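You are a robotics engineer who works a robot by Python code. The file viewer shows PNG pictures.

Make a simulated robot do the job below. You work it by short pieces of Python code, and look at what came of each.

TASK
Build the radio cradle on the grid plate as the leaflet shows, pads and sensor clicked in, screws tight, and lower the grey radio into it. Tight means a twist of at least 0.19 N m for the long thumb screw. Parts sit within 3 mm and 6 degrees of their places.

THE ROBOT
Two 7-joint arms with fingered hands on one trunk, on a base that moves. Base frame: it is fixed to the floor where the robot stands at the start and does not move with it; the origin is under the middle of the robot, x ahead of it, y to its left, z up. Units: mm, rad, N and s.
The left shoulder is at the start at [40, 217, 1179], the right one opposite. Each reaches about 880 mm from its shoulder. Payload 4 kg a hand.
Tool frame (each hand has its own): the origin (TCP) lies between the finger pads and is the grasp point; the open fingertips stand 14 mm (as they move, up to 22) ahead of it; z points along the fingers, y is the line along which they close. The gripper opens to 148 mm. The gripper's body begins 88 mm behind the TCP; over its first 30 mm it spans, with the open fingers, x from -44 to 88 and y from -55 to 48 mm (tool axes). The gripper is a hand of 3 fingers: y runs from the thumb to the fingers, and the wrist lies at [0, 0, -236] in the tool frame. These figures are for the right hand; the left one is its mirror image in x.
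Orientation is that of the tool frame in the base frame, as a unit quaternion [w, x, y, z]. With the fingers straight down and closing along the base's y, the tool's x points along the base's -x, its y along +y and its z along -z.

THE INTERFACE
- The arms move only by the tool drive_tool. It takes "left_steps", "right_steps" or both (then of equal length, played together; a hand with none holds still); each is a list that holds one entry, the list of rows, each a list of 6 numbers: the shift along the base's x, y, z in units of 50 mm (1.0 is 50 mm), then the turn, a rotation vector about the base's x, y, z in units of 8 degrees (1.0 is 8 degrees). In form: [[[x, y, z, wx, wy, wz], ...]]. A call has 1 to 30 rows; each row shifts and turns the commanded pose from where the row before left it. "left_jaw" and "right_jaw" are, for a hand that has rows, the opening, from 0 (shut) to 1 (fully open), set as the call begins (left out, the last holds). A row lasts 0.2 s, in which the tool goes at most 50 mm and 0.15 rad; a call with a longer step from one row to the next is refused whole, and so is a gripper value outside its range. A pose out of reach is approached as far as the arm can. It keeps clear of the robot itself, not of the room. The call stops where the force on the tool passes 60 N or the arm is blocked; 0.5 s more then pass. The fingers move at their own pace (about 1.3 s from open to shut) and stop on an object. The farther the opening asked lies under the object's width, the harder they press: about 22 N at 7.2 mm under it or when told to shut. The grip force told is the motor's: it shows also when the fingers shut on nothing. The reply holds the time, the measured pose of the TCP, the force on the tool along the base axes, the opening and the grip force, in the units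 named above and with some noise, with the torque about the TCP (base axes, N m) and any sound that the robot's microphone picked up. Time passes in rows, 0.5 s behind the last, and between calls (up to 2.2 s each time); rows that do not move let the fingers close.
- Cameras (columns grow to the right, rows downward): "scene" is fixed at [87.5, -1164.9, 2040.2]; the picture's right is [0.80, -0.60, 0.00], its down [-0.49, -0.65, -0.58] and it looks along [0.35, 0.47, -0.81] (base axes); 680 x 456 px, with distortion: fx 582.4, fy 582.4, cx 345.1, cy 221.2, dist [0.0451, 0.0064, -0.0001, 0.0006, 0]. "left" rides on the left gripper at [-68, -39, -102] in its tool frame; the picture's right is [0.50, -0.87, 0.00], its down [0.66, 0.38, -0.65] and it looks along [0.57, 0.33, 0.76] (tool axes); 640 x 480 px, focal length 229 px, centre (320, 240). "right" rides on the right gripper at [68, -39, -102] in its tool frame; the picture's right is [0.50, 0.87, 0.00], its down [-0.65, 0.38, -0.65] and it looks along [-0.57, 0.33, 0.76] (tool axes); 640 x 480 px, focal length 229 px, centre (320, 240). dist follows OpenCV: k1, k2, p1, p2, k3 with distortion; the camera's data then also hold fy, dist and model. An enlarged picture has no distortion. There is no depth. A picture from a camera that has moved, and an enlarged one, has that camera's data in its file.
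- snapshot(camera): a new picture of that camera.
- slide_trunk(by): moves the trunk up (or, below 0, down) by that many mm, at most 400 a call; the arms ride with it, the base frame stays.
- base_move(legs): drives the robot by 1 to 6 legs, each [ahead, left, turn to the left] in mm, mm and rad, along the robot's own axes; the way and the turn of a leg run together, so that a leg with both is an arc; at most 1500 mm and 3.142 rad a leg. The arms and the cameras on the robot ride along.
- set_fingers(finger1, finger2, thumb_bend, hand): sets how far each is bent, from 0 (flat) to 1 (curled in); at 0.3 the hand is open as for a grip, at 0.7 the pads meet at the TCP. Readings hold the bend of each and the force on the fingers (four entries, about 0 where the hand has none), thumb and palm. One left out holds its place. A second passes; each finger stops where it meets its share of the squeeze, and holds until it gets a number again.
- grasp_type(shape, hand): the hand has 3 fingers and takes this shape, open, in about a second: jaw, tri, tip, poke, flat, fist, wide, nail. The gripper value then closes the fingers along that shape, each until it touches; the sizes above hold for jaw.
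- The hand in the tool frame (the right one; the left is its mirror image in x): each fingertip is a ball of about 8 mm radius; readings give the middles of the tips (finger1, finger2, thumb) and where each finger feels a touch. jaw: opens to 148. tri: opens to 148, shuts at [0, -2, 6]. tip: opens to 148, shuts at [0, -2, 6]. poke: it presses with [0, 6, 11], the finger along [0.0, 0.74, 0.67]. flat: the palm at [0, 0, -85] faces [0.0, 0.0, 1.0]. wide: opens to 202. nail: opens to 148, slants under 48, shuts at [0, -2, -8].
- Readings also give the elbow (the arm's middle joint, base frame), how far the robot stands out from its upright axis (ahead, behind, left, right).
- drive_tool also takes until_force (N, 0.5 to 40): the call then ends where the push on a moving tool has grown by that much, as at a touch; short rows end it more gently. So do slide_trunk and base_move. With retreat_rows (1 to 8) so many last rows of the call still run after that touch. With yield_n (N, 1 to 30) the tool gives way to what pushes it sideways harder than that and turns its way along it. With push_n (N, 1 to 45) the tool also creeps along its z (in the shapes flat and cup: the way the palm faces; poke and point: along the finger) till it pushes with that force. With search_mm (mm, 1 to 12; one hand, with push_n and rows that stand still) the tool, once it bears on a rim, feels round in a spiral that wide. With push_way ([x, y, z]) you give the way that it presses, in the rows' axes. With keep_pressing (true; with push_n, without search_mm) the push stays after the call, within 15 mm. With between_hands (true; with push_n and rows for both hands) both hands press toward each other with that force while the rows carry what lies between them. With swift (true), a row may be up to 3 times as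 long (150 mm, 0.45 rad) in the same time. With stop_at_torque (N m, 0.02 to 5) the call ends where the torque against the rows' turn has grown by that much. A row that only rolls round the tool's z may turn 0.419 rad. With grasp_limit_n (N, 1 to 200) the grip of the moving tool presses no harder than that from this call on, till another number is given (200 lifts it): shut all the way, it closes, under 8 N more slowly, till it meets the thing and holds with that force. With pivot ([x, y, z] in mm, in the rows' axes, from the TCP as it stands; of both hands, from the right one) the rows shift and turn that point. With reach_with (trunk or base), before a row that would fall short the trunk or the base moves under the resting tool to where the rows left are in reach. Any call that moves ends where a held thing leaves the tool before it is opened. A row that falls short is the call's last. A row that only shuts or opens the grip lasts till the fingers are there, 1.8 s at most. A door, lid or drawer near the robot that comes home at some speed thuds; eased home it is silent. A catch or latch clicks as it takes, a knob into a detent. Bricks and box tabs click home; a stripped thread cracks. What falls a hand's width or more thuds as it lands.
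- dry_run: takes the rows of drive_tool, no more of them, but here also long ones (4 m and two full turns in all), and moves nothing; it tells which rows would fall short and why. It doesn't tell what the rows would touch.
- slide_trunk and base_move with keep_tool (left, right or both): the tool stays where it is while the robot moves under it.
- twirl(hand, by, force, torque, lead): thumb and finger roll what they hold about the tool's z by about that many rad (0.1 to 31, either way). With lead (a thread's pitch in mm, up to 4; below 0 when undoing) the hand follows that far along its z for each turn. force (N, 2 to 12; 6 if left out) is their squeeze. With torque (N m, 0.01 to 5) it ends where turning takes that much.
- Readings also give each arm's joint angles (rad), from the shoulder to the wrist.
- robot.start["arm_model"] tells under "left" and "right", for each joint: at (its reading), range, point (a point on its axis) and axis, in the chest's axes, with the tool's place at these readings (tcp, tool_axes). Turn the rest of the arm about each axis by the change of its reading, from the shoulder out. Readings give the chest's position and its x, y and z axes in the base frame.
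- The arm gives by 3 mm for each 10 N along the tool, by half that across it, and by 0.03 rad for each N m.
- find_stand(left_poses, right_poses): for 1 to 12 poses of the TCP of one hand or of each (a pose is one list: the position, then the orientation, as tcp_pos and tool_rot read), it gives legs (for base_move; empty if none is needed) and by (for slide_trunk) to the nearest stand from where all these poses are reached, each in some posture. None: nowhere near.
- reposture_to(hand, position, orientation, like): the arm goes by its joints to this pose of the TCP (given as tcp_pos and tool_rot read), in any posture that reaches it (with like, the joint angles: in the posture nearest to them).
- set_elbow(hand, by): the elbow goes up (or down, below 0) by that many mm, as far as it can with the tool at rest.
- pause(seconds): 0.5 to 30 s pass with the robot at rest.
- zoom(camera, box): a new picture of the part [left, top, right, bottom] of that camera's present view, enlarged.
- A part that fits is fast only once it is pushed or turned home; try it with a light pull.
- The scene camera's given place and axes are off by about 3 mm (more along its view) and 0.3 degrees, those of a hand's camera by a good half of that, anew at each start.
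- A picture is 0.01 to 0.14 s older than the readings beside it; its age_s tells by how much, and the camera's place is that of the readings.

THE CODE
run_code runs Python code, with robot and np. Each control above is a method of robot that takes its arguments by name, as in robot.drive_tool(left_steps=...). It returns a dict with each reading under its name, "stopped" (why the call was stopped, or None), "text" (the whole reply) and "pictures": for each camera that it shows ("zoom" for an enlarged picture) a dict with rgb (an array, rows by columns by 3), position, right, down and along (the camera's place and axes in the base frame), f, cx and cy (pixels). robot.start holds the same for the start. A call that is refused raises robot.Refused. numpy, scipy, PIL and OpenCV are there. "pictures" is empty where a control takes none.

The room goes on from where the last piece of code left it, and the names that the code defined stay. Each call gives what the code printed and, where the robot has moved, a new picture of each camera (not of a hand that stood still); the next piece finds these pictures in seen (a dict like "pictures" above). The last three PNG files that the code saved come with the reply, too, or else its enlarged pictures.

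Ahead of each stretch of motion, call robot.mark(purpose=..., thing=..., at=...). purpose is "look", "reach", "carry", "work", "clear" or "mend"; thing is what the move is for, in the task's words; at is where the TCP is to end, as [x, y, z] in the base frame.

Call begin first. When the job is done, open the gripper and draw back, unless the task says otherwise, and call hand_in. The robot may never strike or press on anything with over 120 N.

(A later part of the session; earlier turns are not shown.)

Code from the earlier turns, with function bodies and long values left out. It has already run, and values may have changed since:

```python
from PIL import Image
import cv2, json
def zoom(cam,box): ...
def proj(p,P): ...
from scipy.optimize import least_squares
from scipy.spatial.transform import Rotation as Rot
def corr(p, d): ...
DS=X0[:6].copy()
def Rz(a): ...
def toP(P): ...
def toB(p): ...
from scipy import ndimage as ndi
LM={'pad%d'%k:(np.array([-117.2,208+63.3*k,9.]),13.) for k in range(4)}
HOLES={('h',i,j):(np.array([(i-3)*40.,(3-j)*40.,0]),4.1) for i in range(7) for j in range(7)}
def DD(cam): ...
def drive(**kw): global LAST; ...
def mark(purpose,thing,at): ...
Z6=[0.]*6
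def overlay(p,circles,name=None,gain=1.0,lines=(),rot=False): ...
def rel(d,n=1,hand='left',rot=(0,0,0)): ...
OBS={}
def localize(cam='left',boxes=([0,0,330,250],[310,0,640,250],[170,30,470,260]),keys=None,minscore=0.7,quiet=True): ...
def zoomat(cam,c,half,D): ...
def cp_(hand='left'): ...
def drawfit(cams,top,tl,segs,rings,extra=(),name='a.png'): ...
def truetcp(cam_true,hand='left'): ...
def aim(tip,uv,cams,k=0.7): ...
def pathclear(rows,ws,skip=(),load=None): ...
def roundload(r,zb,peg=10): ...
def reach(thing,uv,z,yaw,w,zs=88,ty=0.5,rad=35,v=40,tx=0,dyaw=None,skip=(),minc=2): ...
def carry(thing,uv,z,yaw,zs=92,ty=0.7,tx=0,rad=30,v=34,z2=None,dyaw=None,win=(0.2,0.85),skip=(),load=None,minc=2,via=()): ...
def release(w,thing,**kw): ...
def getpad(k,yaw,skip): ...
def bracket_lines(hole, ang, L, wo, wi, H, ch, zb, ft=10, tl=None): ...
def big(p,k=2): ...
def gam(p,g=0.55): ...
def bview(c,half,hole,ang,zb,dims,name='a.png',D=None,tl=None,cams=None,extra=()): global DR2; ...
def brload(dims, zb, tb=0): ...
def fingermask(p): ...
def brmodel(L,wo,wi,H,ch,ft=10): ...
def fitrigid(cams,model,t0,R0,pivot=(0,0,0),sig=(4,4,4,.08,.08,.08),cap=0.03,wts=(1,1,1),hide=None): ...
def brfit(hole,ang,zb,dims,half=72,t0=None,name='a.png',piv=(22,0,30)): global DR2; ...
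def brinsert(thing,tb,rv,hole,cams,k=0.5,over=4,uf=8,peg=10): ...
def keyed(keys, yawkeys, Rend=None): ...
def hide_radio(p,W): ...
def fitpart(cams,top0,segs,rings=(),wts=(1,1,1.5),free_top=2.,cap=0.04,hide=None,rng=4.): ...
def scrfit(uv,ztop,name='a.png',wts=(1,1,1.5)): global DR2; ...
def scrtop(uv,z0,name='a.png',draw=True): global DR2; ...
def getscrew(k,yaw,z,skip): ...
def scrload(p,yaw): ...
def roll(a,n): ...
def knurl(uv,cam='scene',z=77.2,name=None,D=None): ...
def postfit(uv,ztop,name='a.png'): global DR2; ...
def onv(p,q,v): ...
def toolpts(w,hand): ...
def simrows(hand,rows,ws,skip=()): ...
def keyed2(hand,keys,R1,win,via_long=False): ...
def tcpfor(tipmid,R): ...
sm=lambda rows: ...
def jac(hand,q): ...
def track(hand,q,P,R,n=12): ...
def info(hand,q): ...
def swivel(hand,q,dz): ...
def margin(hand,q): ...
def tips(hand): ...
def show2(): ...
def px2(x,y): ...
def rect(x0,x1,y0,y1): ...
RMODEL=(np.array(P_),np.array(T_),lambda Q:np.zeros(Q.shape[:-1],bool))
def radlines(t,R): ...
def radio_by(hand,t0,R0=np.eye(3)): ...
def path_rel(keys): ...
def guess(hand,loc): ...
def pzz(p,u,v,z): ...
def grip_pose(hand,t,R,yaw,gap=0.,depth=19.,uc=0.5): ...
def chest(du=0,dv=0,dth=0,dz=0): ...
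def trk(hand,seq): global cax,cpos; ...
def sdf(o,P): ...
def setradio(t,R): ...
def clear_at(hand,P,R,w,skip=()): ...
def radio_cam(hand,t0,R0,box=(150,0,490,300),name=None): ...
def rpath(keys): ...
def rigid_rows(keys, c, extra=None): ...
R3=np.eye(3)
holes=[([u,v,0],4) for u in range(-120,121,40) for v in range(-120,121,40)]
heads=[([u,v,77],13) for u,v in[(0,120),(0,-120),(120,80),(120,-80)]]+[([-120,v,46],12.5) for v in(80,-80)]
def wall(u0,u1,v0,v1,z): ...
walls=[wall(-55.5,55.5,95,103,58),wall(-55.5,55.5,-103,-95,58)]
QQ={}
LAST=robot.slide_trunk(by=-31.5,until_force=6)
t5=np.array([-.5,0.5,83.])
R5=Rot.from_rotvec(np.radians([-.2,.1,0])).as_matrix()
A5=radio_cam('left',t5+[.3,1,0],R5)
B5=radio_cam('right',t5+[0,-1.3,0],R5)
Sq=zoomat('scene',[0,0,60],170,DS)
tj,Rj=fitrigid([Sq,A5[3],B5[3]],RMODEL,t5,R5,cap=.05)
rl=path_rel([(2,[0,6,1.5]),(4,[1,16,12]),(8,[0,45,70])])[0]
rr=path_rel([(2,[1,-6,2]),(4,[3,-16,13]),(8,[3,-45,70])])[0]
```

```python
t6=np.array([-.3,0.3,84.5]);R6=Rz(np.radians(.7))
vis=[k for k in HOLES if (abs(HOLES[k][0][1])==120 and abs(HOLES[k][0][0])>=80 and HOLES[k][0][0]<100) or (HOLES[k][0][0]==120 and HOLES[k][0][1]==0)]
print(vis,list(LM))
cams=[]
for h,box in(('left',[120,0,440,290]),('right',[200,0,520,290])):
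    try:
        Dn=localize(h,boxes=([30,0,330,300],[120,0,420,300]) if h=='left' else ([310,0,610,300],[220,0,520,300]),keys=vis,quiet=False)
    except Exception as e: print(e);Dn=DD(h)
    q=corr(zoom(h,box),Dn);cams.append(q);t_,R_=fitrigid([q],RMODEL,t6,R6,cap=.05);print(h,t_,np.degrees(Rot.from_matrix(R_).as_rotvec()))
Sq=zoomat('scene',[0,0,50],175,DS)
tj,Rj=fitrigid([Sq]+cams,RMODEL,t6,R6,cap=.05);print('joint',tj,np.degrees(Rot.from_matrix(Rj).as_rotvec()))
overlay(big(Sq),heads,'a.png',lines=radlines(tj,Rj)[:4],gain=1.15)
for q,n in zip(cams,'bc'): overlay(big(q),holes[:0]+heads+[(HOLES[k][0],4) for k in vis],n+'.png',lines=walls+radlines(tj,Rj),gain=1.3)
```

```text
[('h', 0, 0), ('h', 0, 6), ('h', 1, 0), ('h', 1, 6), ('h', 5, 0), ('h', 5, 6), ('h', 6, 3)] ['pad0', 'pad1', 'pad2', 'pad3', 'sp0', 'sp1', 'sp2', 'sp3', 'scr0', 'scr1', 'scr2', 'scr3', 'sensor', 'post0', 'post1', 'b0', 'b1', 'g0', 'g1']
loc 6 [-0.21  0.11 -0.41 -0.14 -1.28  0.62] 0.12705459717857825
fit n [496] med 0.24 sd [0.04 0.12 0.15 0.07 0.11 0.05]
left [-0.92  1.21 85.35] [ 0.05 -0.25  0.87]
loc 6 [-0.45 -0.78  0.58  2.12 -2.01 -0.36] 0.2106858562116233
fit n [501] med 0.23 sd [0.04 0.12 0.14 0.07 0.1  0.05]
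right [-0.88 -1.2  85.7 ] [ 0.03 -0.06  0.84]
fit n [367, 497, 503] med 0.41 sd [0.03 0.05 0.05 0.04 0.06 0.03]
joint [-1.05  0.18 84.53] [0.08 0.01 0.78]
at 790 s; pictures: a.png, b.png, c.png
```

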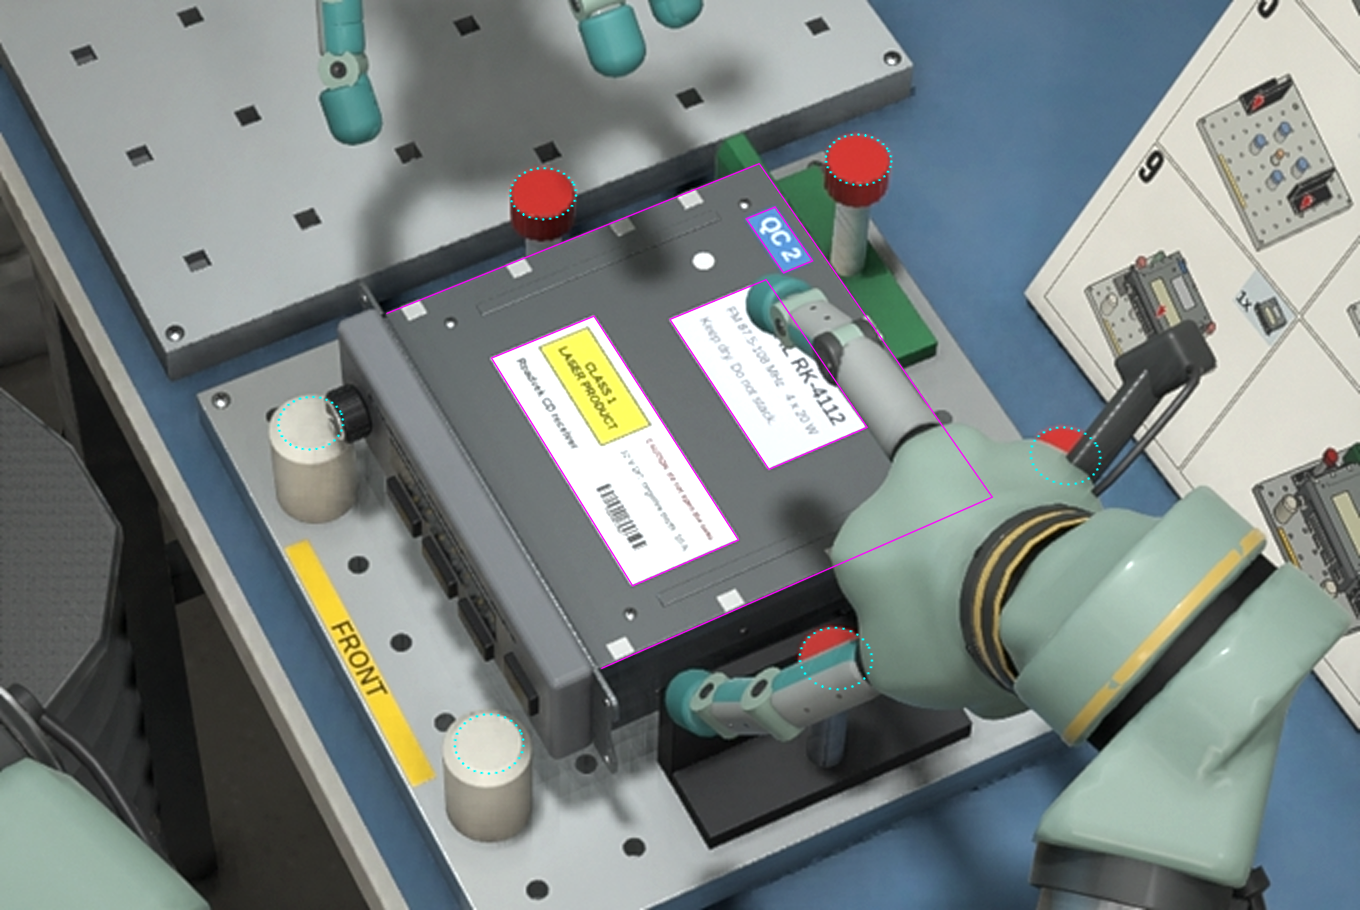

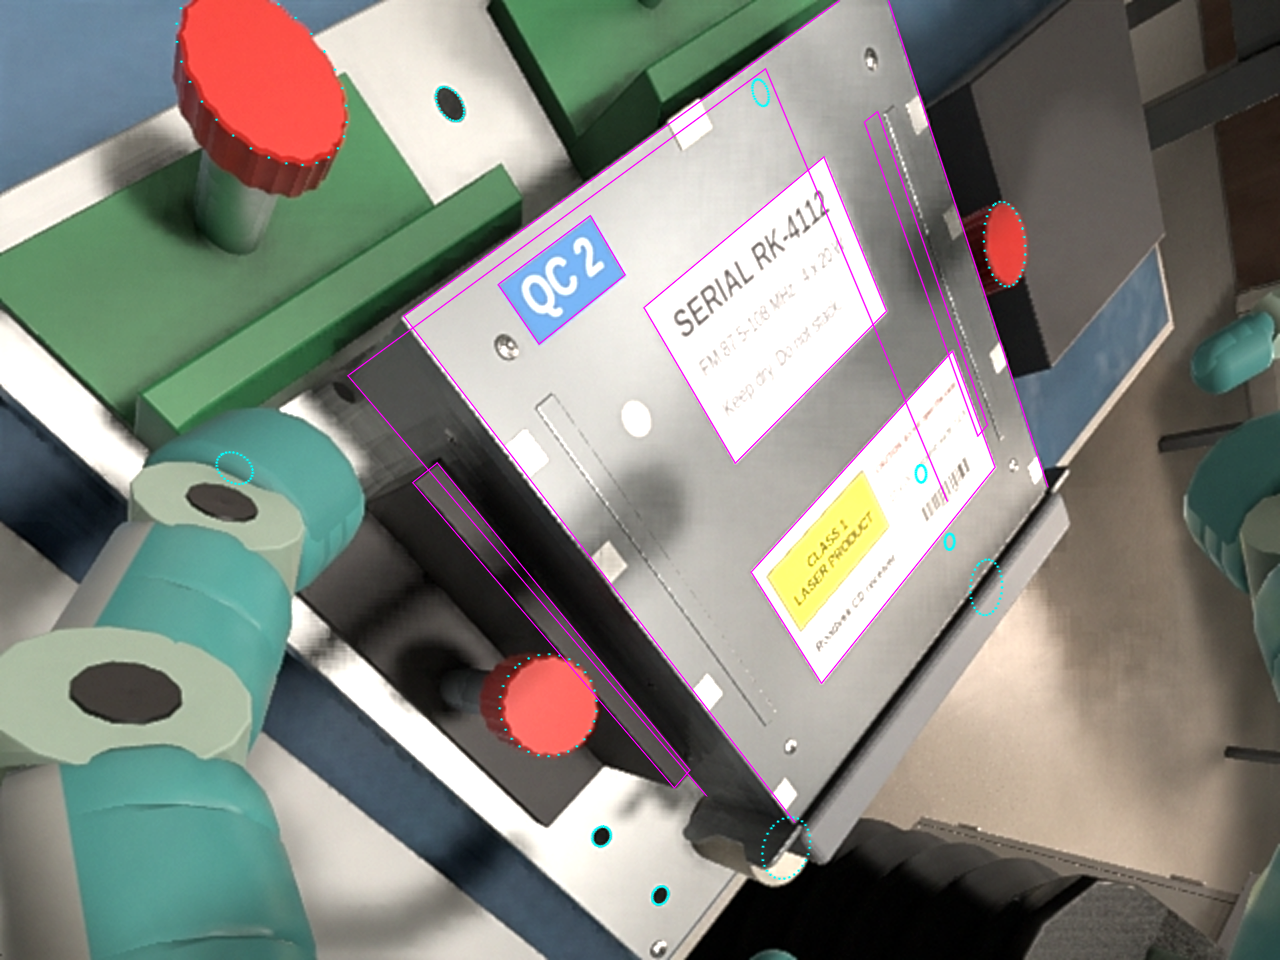

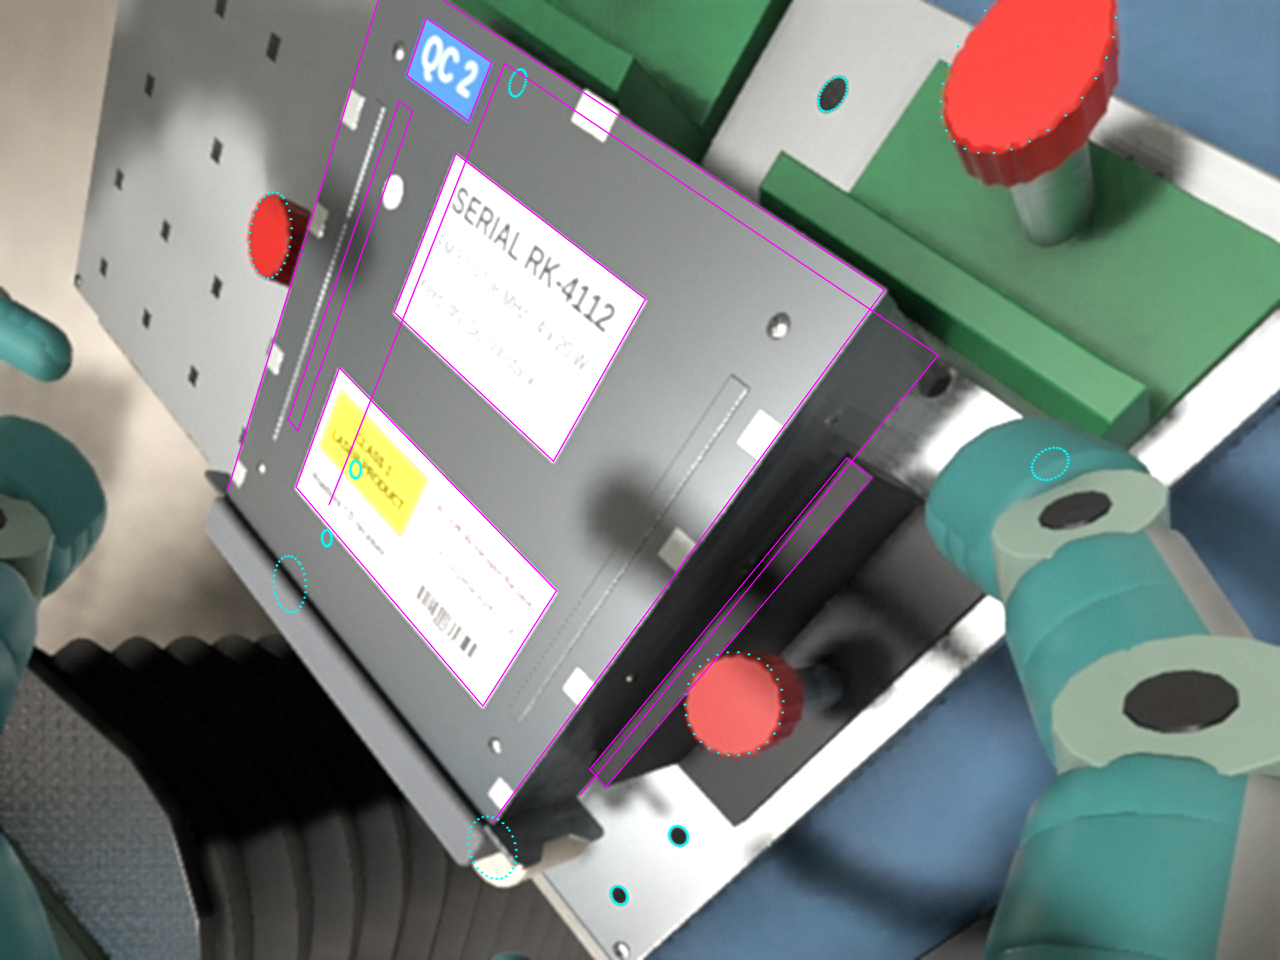

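```python
print({k:LM[k] for k in('pad0','sp0','sensor','post0')})
rl=path_rel([(3,[-10,35,45]),(7,[-25,85,100])])[0]
rr=path_rel([(3,[-10,-55,45]),(7,[-20,-150,100])])[0]
print(simrows('left',rl,lambda i:[148])[0][:2],simrows('right',rr,lambda i:[148])[0][:2]);dr=robot.dry_run(left_steps=[rl],right_steps=[rr])['text'];print(dr[:200])
if dr.startswith('every row'):
    mark('clear','grey radio',cp_('left')+[-25,85,100])
    drive(left_steps=[rl],right_steps=[rr],left_jaw=1,right_jaw=1);print(LAST['stopped']);show2()
    Sq=zoomat('scene',[0,0,40],190,DS);overlay(big(Sq),heads,'a.png',gain=1.15)
    Lq=zoom('scene',[400,100,625,340]);Image.fromarray(big(Lq)['rgb']).save('b.png')
    Lq=zoom('scene',[478,260,538,320]);Image.fromarray(big(Lq)['rgb']).save('c.png')
```

```text
{'pad0': (array([-118.03,  206.14,   11.01]), 13.0), 'sp0': (array([-67.99, 206.15,  25.86]), 4.1), 'sensor': (array([-14.93, 300.16,  29.8 ]), 8.3), 'post0': (array([-15. , 220.5,  47. ]), 12.3)}
[(57.8, 'earL', 0), (66.7, 'radio', 0)] [(55.1, 'earR', 0), (67.1, 'radio', 0)]
every row is in reach
left fingertips at the last pose, as now bent (base frame): [[686.0, -335.0, 1073.0], [555.0, -310.0, 1074.0], [607.0, -399.0, 1158.0]]
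right fingertips at the last pose, as now 
None
l t 791.9 p [-24.55 203.59 265.04] yaw 0.1 z [  -5.34 -735.1 ] F [-0.49  0.42  0.3 ] T [-0.02 -0.    0.01] w 147.6 g 0.1 j7 -1.267 | stop: None
   > left joints allow a turn about the tool's z of: [1.745, -4.363]
   > right joints allow a turn about the tool's z of: [4.887, -1.222]
   tips [[46.2, 227.6, 230.1], [-96.2, 226.3, 231.7], [-23.5, 143.6, 322.3]] ff [0.1, 0.1, 0.0, 0.0, 0.0, 0.0] q [1.717, 0.412, -1.133, 1.449, -1.447, 1.782, -1.267]
r t 791.9 p [ -20.83 -267.75  262.84] yaw -179.9 z [ -7.46 729.55] F [-0.47 -0.19 -0.5 ] T [0.01 0.01 0.  ] w 148.0 g 0.0 j7 -1.819 | stop: None
   > left joints allow a turn about the tool's z of: [1.745, -4.363]
   > right joints allow a turn about the tool's z of: [4.887, -1.222]
   tips [[49.5, -290.7, 228.1], [-92.4, -291.2, 230.1], [-20.9, -207.7, 318.4]] ff [0.0, 0.0, 0.0, 0.0, 0.1, 0.0] q [-0.066, 1.461, 0.972, 1.609, -1.93, 2.658, -1.819]
at 792 s; pictures: scene, right, left, a.png, b.png, c.png
```

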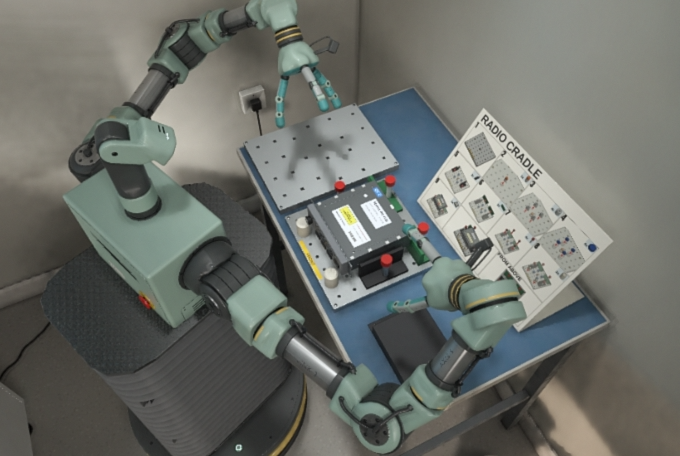

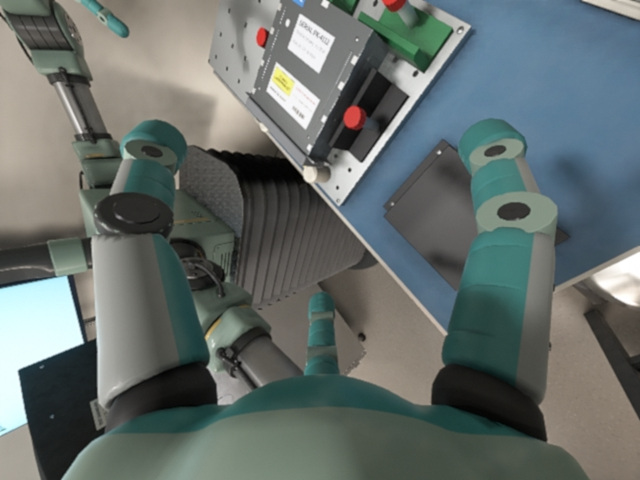

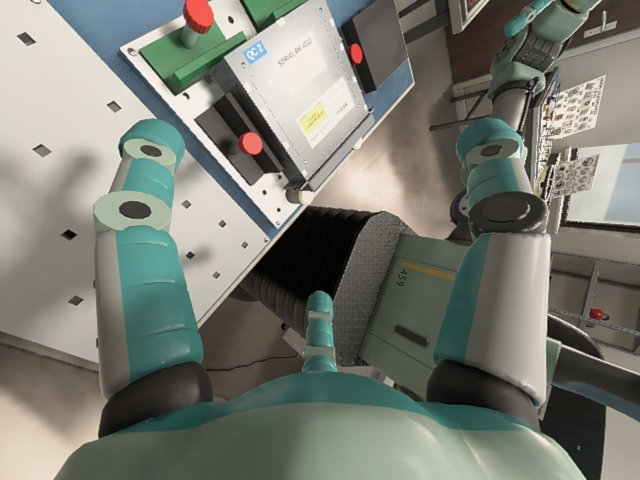

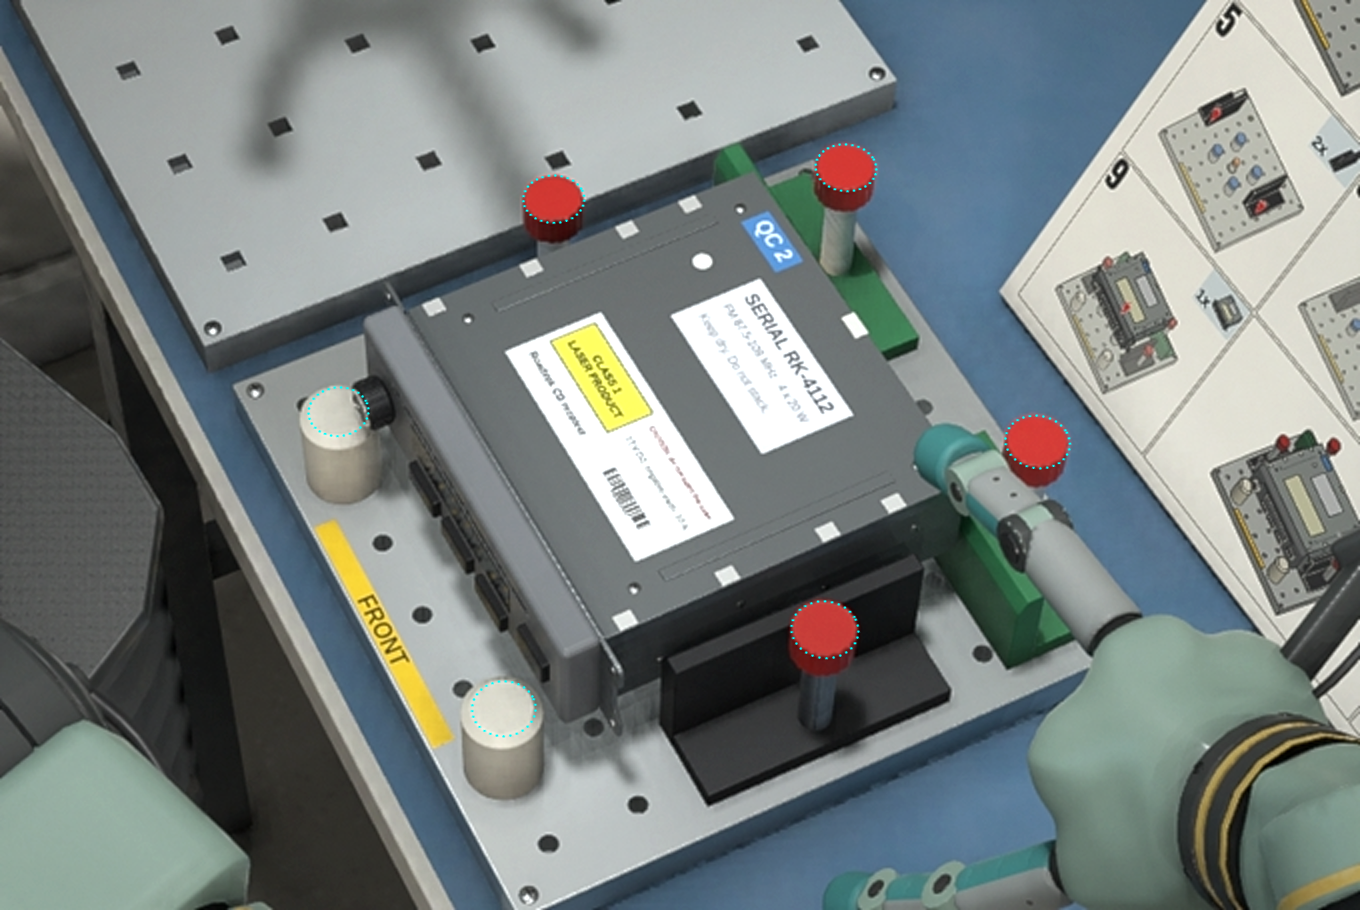

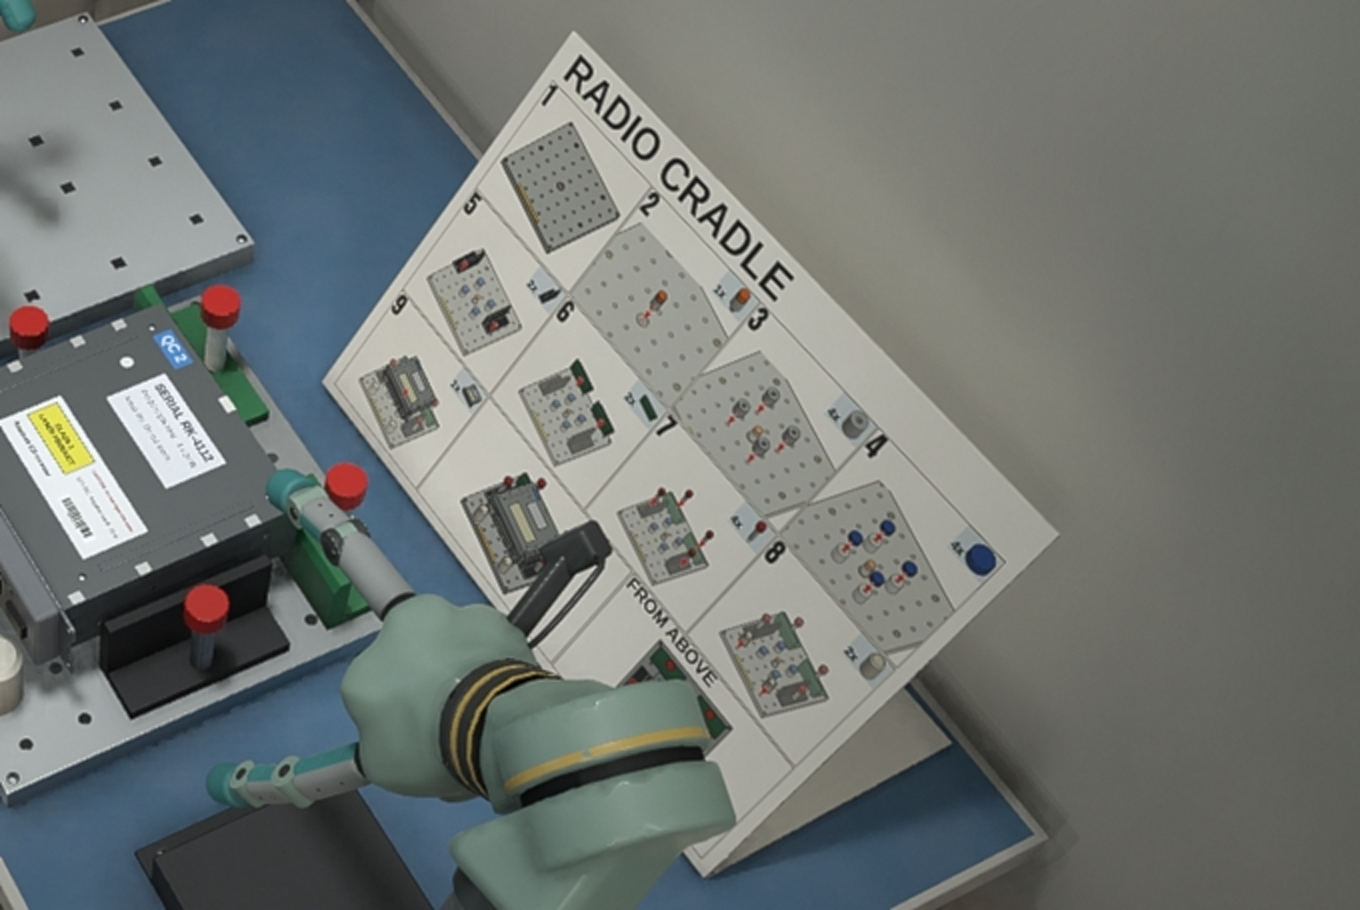

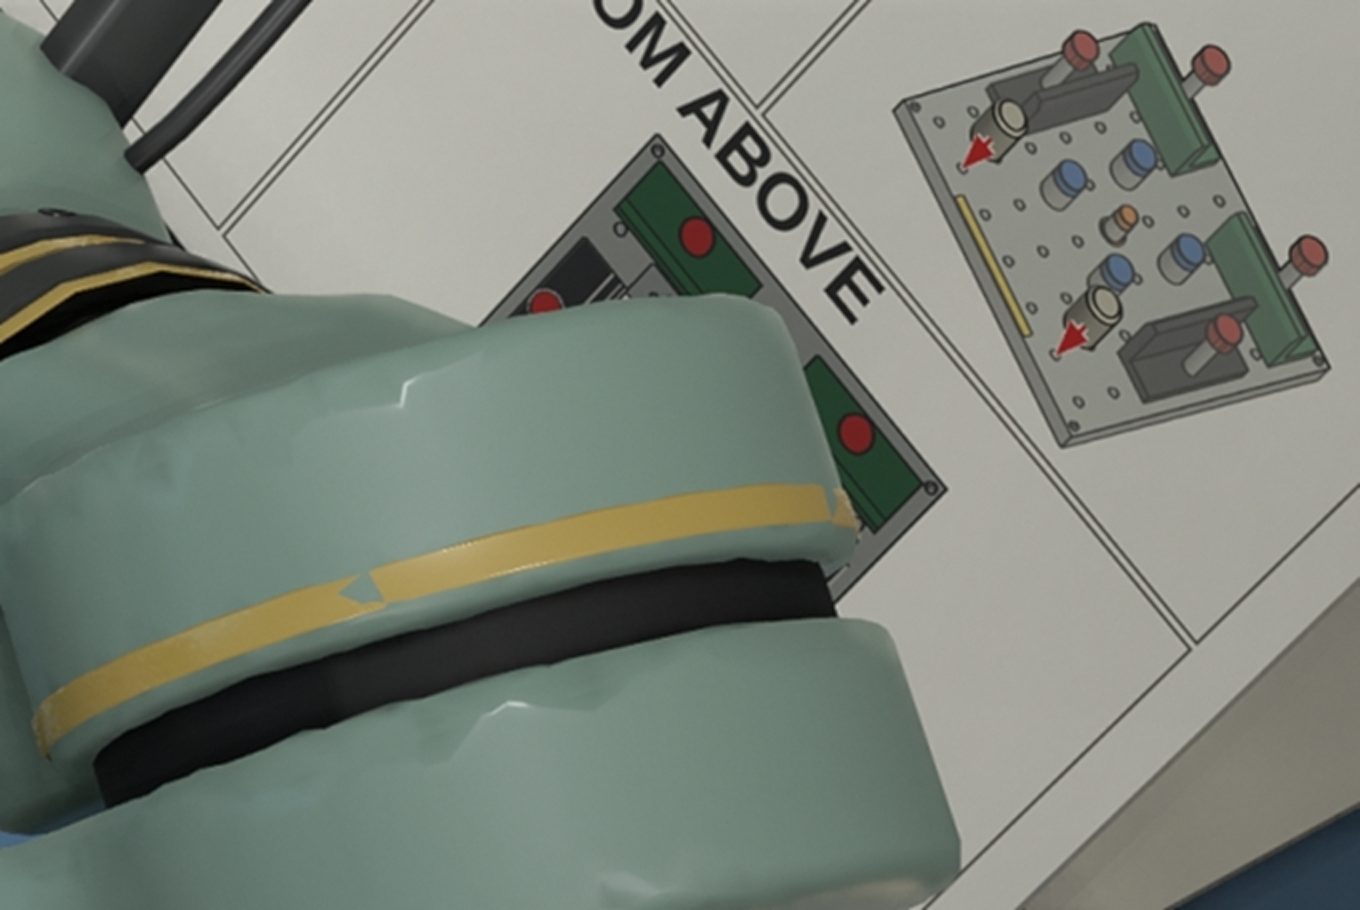

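```python
import os,glob
print(os.getcwd());fs=sorted(glob.glob('*'),key=os.path.getmtime);print(len(fs),fs[-30:])
pics=[]
def walk(n,v,d=0):
    if isinstance(v,dict):
        if 'rgb' in v and 'position' in v: pics.append((n,v));return
        if d<3:
            for k,x in list(v.items())[:60]: walk(f'{n}[{k!r}]',x,d+1)
    elif isinstance(v,(list,tuple)) and d<3 and len(v)<60:
        for i,x in enumerate(v): walk(f'{n}[{i}]',x,d+1)
for k,v in list(globals().items()):
    if k not in('pics',) and not k.startswith('__'): walk(k,v)
T1=toB(np.array([0,-120,77.]))
for n,v in pics:
    q=proj(v,T1);H,W=v['rgb'].shape[:2];dz=(T1-np.array(v['position']))@np.array(v['along'])
    if dz>0 and 0<q[0]<W and 0<q[1]<H: print(n,q.round(0),'px/mm',round(v['f']/dz,1),toP(np.array(v['position'])).round(0))
z=[f for f in fs if f.endswith('zoom.png')]
if z: print(z[-1],Image.open(z[-1]).info)
```

```text
/workdir/runs/start0
10 ['now.json', 'printed.txt', 'leaf.png', 'tray.png', 'plate.png', 'ml.png', 'a.png', 'b.png', 'c.png', 'pics']
seen['scene'] [385. 262.] px/mm 0.4 [-391. -702. 1200.]
seen['right'] [351. 118.] px/mm 0.8 [  48. -315.  359.]
seen['left'] [357.  54.] px/mm 0.6 [ 44. 253. 362.]
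p [387. 259.] px/mm 0.4 [-393. -697. 1197.]
SC [385. 262.] px/mm 0.4 [-391. -702. 1200.]
c [101.  36.] px/mm 1.5 [  30. -427.  300.]
MP [645. 543.] px/mm 2.7 [-391. -702. 1200.]
q [366. 352.] px/mm 2.0 [  67. -167.  260.]
cP [652. 519.] px/mm 2.7 [-392. -700. 1196.]
cS [387. 258.] px/mm 0.4 [-392. -700. 1196.]
L1a [541. 160.] px/mm 1.8 [ 89. -23. 417.]
R1a [204. 243.] px/mm 1.4 [-113. -390.  332.]
R1b [471. 472.] px/mm 1.3 [-113. -390.  332.]
R2a [312. 249.] px/mm 2.1 [ -24. -565.  235.]
R4 [279. 319.] px/mm 4.7 [ -25. -566.  236.]
s4 [539. 446.] px/mm 3.7 [-393. -697. 1197.]
r4 [291. 311.] px/mm 4.7 [ -24. -565.  238.]
z3 [260. 356.] px/mm 7.8 [ -25. -566.  236.]
cs[0] [ 51. 448.] px/mm 2.4 [  31. -174.  298.]
cs[1] [101.  36.] px/mm 1.5 [  30. -427.  300.]
zR [497. 320.] px/mm 7.8 [ -24. -564.  238.]
cams[0] [502. 122.] px/mm 1.4 [ 68. 169. 262.]
cams[1] [366. 352.] px/mm 2.0 [  67. -167.  260.]
zs_ [421. 368.] px/mm 1.5 [-393. -697. 1197.]
zr_ [556.  26.] px/mm 5.8 [ -24. -564.  237.]
pl2 [446. 132.] px/mm 1.7 [ 60.  88. 239.]
Rb [485. 141.] px/mm 4.1 [  60. -141.  253.]
LA [ 52. 450.] px/mm 2.4 [  32. -175.  299.]
RA [98. 39.] px/mm 1.5 [  32. -426.  299.]
pr2 [526. 445.] px/mm 2.4 [ 61. -85. 238.]
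Sz [425.  64.] px/mm 2.0 [-393. -697. 1197.]
Lz [270. 146.] px/mm 2.3 [ 60. 127. 252.]
Rz_ [242.  70.] px/mm 2.1 [  60. -141.  253.]
Sb [850. 128.] px/mm 4.0 [-393. -697. 1197.]
Lb [540. 292.] px/mm 4.6 [ 60. 127. 252.]
obs[0][0] [485. 141.] px/mm 4.1 [  60. -141.  253.]
pb [774. 518.] px/mm 0.9 [-393. -697. 1197.]
A2[3] [147. 384.] px/mm 2.1 [  59. -132.  256.]
A_[3] [196. 368.] px/mm 2.8 [  54. -111.  204.]
B_[3] [205.  98.] px/mm 1.7 [ -46. -367.  215.]
Sq [412. 314.] px/mm 1.3 [-393. -697. 1197.]
A0[3] [208. 418.] px/mm 3.5 [  50. -128.  174.]
B0[3] [139.  74.] px/mm 2.0 [ -38. -349.  182.]
A1[3] [201. 418.] px/mm 3.0 [  58. -132.  191.]
B1[3] [149.  87.] px/mm 1.9 [ -32. -360.  191.]
B2[3] [246. 133.] px/mm 1.5 [ -32. -360.  257.]
A3[3] [410. 147.] px/mm 1.4 [ 69. 125. 257.]
B3[3] [496. 408.] px/mm 2.1 [  67. -120.  258.]
A4[3] [452. 130.] px/mm 1.6 [ 68. 124. 223.]
B4[3] [471. 422.] px/mm 2.5 [  66. -121.  225.]
QQ['right'] [275. 389.] px/mm 2.5 [  66. -125.  198.]
A5[3] [503. 108.] px/mm 1.8 [ 70. 123. 193.]
B5[3] [439. 440.] px/mm 2.9 [  65. -122.  194.]
at 792 s; pictures: none, as the robot has not moved
```

```python
print(sorted(os.listdir('pics'))[-8:],len(os.listdir('pics')))
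D_=dict(pics)
def flat(v,c=(0,-120,77),half=20,k=8):
    g=(np.arange(2*half*k)+.5)/k-half;V,U=np.meshgrid(-g,-g);W=np.c_[c[0]+U.ravel(),c[1]+V.ravel(),np.full(U.size,c[2])]
    q=proj(v,toB(W)).reshape(*U.shape,2).astype(np.float32);return cv2.remap(v['rgb'],q[...,0],q[...,1],cv2.INTER_CUBIC)
names=['z3','zR','R4','r4','pr2','LA','Rz_','Lz','A_[3]','A1[3]','cams[1]',"QQ['right']"]
ims=[]
for n in names:
    im=np.ascontiguousarray(flat(D_[n]));cv2.putText(im,n,(5,20),0,.7,(255,255,0),2);ims.append(im)
Image.fromarray(np.vstack([np.hstack(ims[i:i+4]) for i in(0,4,8)])).save('a.png')
```

```text
['950_left.json', '950_left.png', '950_right.json', '950_right.png', '950_scene.json', '950_scene.png', '951_left.json', '951_left.png'] 2084
at 792 s; pictures: a.png
```

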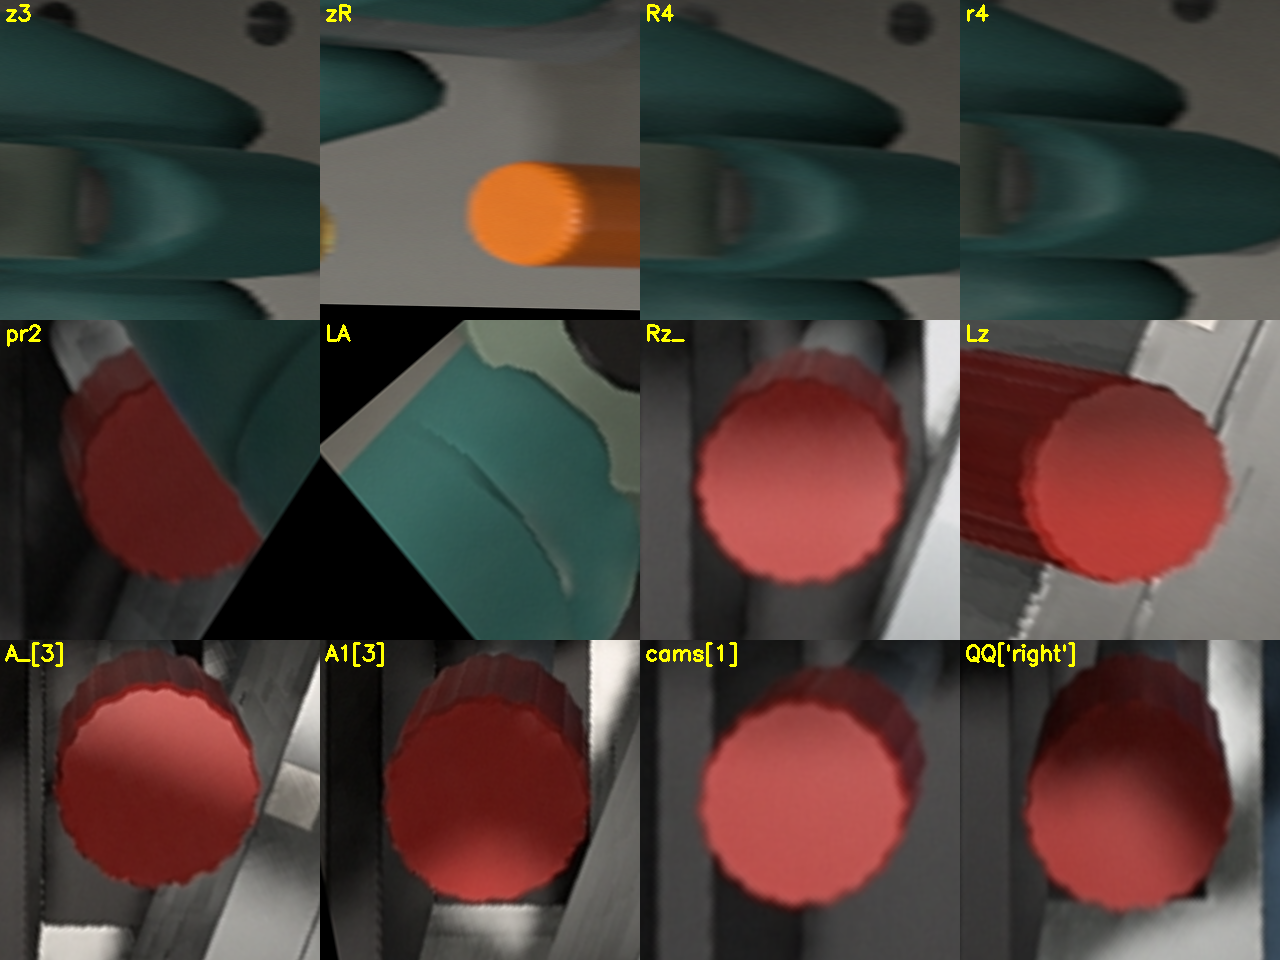

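```python
js=sorted(glob.glob('pics/*.json'),key=lambda f:int(os.path.basename(f).split('_')[0]))
print(js[-1],open(js[-1]).read()[:600])
def load(f):
    v=json.load(open(f));v['rgb']=np.array(Image.open(f[:-5]+'.png').convert('RGB'));return v
good=[]
for f in js:
    v=json.load(open(f))
    try:
        q=proj(v,T1);dz=(T1-np.array(v['position']))@np.array(v['along'])
    except Exception as e: continue
    if dz>0 and 15<q[0]<625 and 15<q[1]<440 and v['f']/dz>1.2:
        v=load(f);im=flat(v,k=2).astype(float)[28:52,28:52];red=((im[...,0]>1.6*im[...,1])&(im[...,0]>1.6*im[...,2])&(im[...,1]<1.35*im[...,2]+10)).mean()
        if red>.8: good.append(f);print(f,round(v['f']/dz,1),toP(np.array(v['position'])).round(0),round(red,2))
```

```text
pics/3385_left.json {"position": [694.0, -307.9, 1201.8], "right": [-0.5942, -0.4839, 0.6424], "down": [-0.5037, 0.8466, 0.1719], "along": [-0.6271, -0.2215, -0.7468], "f": 228.8, "cx": 320.0, "cy": 240.0, "age_s": 0.049}
pics/1979_zoom.json 3.0 [  76. -107.  207.] 0.98
pics/1980_zoom.json 3.0 [  76. -107.  207.] 0.98
pics/1981_zoom.json 3.2 [  76. -107.  207.] 0.99
pics/1983_left.json 1.5 [  76. -107.  207.] 0.99
pics/1984_zoom.json 5.5 [  76. -107.  207.] 0.98
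pics/1989_left.json 1.5 [  76. -107.  207.] 0.99
pics/2002_left.json 1.5 [  76. -107.  207.] 0.99
pics/2003_left.json 1.5 [  76. -107.  207.] 0.99
pics/2017_zoom.json 3.3 [  79. -106.  185.] 1.0
pics/2018_zoom.json 3.3 [  79. -106.  185.] 1.0
pics/2019_zoom.json 3.6 [  79. -106.  185.] 1.0
pics/2020_zoom.json 2.1 [ -24. -566.  236.] 0.84
pics/2021_left.json 1.7 [  79. -106.  185.] 1.0
pics/2022_zoom.json 7.9 [  79. -106.  185.] 1.0
pics/2024_zoom.json 5.5 [-391. -702. 1200.] 0.89
pics/2026_zoom.json 4.9 [ -24. -566.  236.] 0.83
pics/2040_zoom.json 3.4 [ -67. -161.  180.] 1.0
pics/2041_zoom.json 3.4 [ -67. -161.  180.] 0.99
pics/2042_zoom.json 3.7 [ -67. -161.  180.] 1.0
pics/2044_left.json 1.8 [ -67. -161.  180.] 1.0
pics/2045_zoom.json 8.1 [ -67. -161.  180.] 1.0
pics/2047_zoom.json 5.6 [-391. -702. 1200.] 1.0
pics/2050_left.json 1.8 [ -67. -161.  180.] 1.0
pics/2067_zoom.json 3.7 [ -51. -184.  176.] 1.0
pics/2068_zoom.json 2.1 [ -24. -566.  236.] 0.99
pics/2069_left.json 1.8 [ -51. -184.  176.] 1.0
pics/2070_zoom.json 8.1 [ -51. -184.  176.] 1.0
pics/2074_zoom.json 4.9 [ -24. -566.  236.] 0.99
pics/2077_left.json 1.8 [ -51. -184.  176.] 1.0
pics/2119_zoom.json 5.2 [-391. -702. 1200.] 1.0
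pics/2162_zoom.json 2.1 [ -24. -566.  236.] 1.0
pics/2200_zoom.json 2.1 [ -24. -566.  236.] 1.0
pics/2201_left.json 1.2 [ 70. 141. 186.] 1.0
pics/2223_zoom.json 2.1 [ -24. -566.  236.] 1.0
pics/2248_zoom.json 2.1 [ -24. -566.  236.] 1.0
pics/2336_zoom.json 2.1 [ -24. -566.  236.] 1.0
pics/2374_zoom.json 2.1 [ -24. -566.  236.] 1.0
pics/2397_zoom.json 2.1 [ -24. -566.  236.] 1.0
pics/2422_zoom.json 2.1 [ -24. -566.  236.] 1.0
pics/2503_zoom.json 2.1 [ -25. -566.  236.] 1.0
pics/2552_zoom.json 2.1 [ -24. -566.  236.] 1.0
pics/2670_zoom.json 2.1 [ -25. -566.  236.] 1.0
pics/2706_zoom.json 2.1 [ -25. -566.  236.] 1.0
pics/2865_zoom.json 1.5 [  32. -426.  299.] 1.0
pics/2922_left.json 2.7 [  31. -191.  182.] 0.84
pics/3018_zoom.json 1.7 [ 61.  88. 239.] 1.0
pics/3021_zoom.json 1.5 [-391. -702. 1200.] 1.0
pics/3022_right.json 1.5 [ 63. -84. 237.] 0.99
pics/3037_zoom.json 2.8 [ 61. -98. 235.] 1.0
pics/3038_zoom.json 2.2 [ 60.  99. 237.] 1.0
pics/3039_right.json 1.5 [ 61. -95. 236.] 1.0
pics/3053_right.json 1.3 [  62. -141.  253.] 1.0
pics/3055_zoom.json 1.9 [ 62. 125. 253.] 1.0
pics/3056_zoom.json 2.6 [  62. -141.  253.] 1.0
pics/3058_zoom.json 2.0 [-391. -702. 1200.] 0.94
pics/3059_zoom.json 2.3 [ 62. 125. 253.] 1.0
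pics/3060_zoom.json 2.0 [  62. -141.  253.] 1.0
pics/3063_right.json 1.3 [  62. -141.  253.] 1.0
pics/3068_right.json 1.3 [  62. -141.  253.] 1.0
pics/3146_left.json 1.7 [  55. -111.  204.] 1.0
pics/3147_zoom.json 2.8 [  55. -111.  204.] 1.0
pics/3148_zoom.json 1.7 [ -44. -367.  215.] 1.0
pics/3189_right.json 1.3 [ -35. -349.  181.] 0.98
pics/3189_left.json 2.2 [  50. -129.  174.] 1.0
pics/3190_zoom.json 3.5 [  50. -129.  174.] 1.0
pics/3191_zoom.json 2.0 [ -35. -349.  181.] 0.99
pics/3230_left.json 1.9 [  58. -133.  192.] 1.0
pics/3231_zoom.json 3.0 [  58. -133.  192.] 1.0
pics/3232_zoom.json 1.9 [ -30. -359.  191.] 0.97
pics/3238_zoom.json 2.1 [  60. -133.  256.] 1.0
pics/3240_left.json 1.3 [  60. -133.  256.] 1.0
pics/3242_right.json 1.3 [  69. -119.  257.] 1.0
pics/3244_zoom.json 2.1 [  69. -119.  257.] 1.0
pics/3246_zoom.json 1.4 [-391. -702. 1200.] 1.0
pics/3248_zoom.json 1.9 [  69. -119.  257.] 1.0
pics/3276_zoom.json 2.5 [  67. -120.  224.] 1.0
pics/3278_zoom.json 1.4 [-391. -702. 1200.] 1.0
pics/3280_zoom.json 2.2 [  67. -120.  224.] 1.0
pics/3281_right.json 1.5 [  67. -120.  224.] 1.0
pics/3283_zoom.json 1.8 [ 70. 128. 195.] 1.0
pics/3284_zoom.json 2.8 [  68. -124.  198.] 1.0
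pics/3288_zoom.json 2.5 [  68. -124.  198.] 1.0
pics/3289_right.json 1.7 [  68. -124.  198.] 1.0
pics/3291_zoom.json 1.8 [ 70. 123. 193.] 1.0
pics/3295_right.json 1.8 [  67. -120.  193.] 1.0
pics/3335_zoom.json 1.3 [ 69. 168. 262.] 1.0
pics/3336_zoom.json 1.3 [ 69. 168. 262.] 1.0
pics/3337_zoom.json 1.4 [ 69. 168. 262.] 1.0
pics/3338_zoom.json 1.9 [  69. -167.  260.] 1.0
pics/3339_zoom.json 1.9 [  69. -167.  260.] 1.0
pics/3340_zoom.json 2.0 [  69. -167.  260.] 1.0
pics/3382_zoom.json 1.3 [-391. -702. 1200.] 1.0
at 792 s; pictures: none, as the robot has not moved
```

```python
def ribs(v,c=(0,-120,77)):
    im=flat(v,c,k=10).astype(float);red=im[...,0]-.5*(im[...,1]+im[...,2]);lg=ndi.gaussian_filter(np.log(im+12),(1.5,1.5,0))
    th=np.radians(np.arange(0,360,1.));cen=np.zeros(2);r0=12.5
    for w in(3,2,1.2,.9):
        rs=r0+np.arange(-w,w,.05);U=cen[0]+np.cos(th)[:,None]*rs;V=cen[1]+np.sin(th)[:,None]*rs
        S=cv2.remap(lg.astype(np.float32),((20-V)*10-.5).astype(np.float32),((20-U)*10-.5).astype(np.float32),cv2.INTER_LINEAR)
        e=np.linalg.norm(np.gradient(S,axis=1),axis=-1);j=e.argmax(1);rr=rs[j];wt=np.minimum(e.max(1),np.median(e.max(1)))
        A=np.c_[np.cos(th),np.sin(th),np.ones(360)];s=least_squares(lambda x:(A@x-rr)*wt/wt.mean(),[0,0,r0],loss='cauchy',f_scale=.4).x;cen=cen+s[:2];r0=s[2]
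    res=np.clip(rr-A@s,-.5,.5)*wt/wt.mean();F={n:(res*np.exp(1j*n*th)).mean() for n in range(14,28)};n=max(F,key=lambda k:abs(F[k]))
    return cen.round(1),n,round(2*abs(F[n]),2),round(np.degrees(np.angle(F[n]))/n,1),im.astype(np.uint8)
new=zoomat('scene',[0,-120,70],40,DS);ims=[]
for n in ['2070_zoom','2067_zoom','2074_zoom','2119_zoom','3147_zoom','3190_zoom','3340_zoom','now']:
    v=new if n=='now' else load(f'pics/{n}.json')
    if n=='2119_zoom': v=corr(v,DS)
    *o,im=ribs(v);print(n,o);im=np.ascontiguousarray(im[40:360,40:360]);cv2.putText(im,n,(5,20),0,.7,(255,255,0),2);ims.append(im)
Image.fromarray(np.vstack([np.hstack(ims[:4]),np.hstack(ims[4:])])).save('a.png')
Image.fromarray(np.hstack([load('pics/2070_zoom.json')['rgb'],load('pics/2077_left.json')['rgb']])).save('b.png')
Image.fromarray(np.hstack([load('pics/2119_zoom.json')['rgb'],new['rgb']])).save('c.png')
```

```text
2070_zoom [array([-0.7, -0.7]), 18, np.float64(0.14), np.float64(-9.4)]
2067_zoom [array([-0.7, -0.8]), 18, np.float64(0.12), np.float64(-9.2)]
2074_zoom [array([-1.4, -0.4]), 19, np.float64(0.09), np.float64(-1.8)]
2119_zoom [array([0. , 0.1]), 18, np.float64(0.14), np.float64(-8.8)]
3147_zoom [array([ 1.8, -0.2]), 18, np.float64(0.17), np.float64(-6.9)]
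3190_zoom [array([-0.6, -1.6]), 18, np.float64(0.16), np.float64(-6.7)]
3340_zoom [array([ 2. , -1.4]), 18, np.float64(0.15), np.float64(-6.6)]
now [array([-0.1,  0.1]), 18, np.float64(0.12), np.float64(-7.2)]
at 792 s; pictures: a.png, b.png, c.png
```

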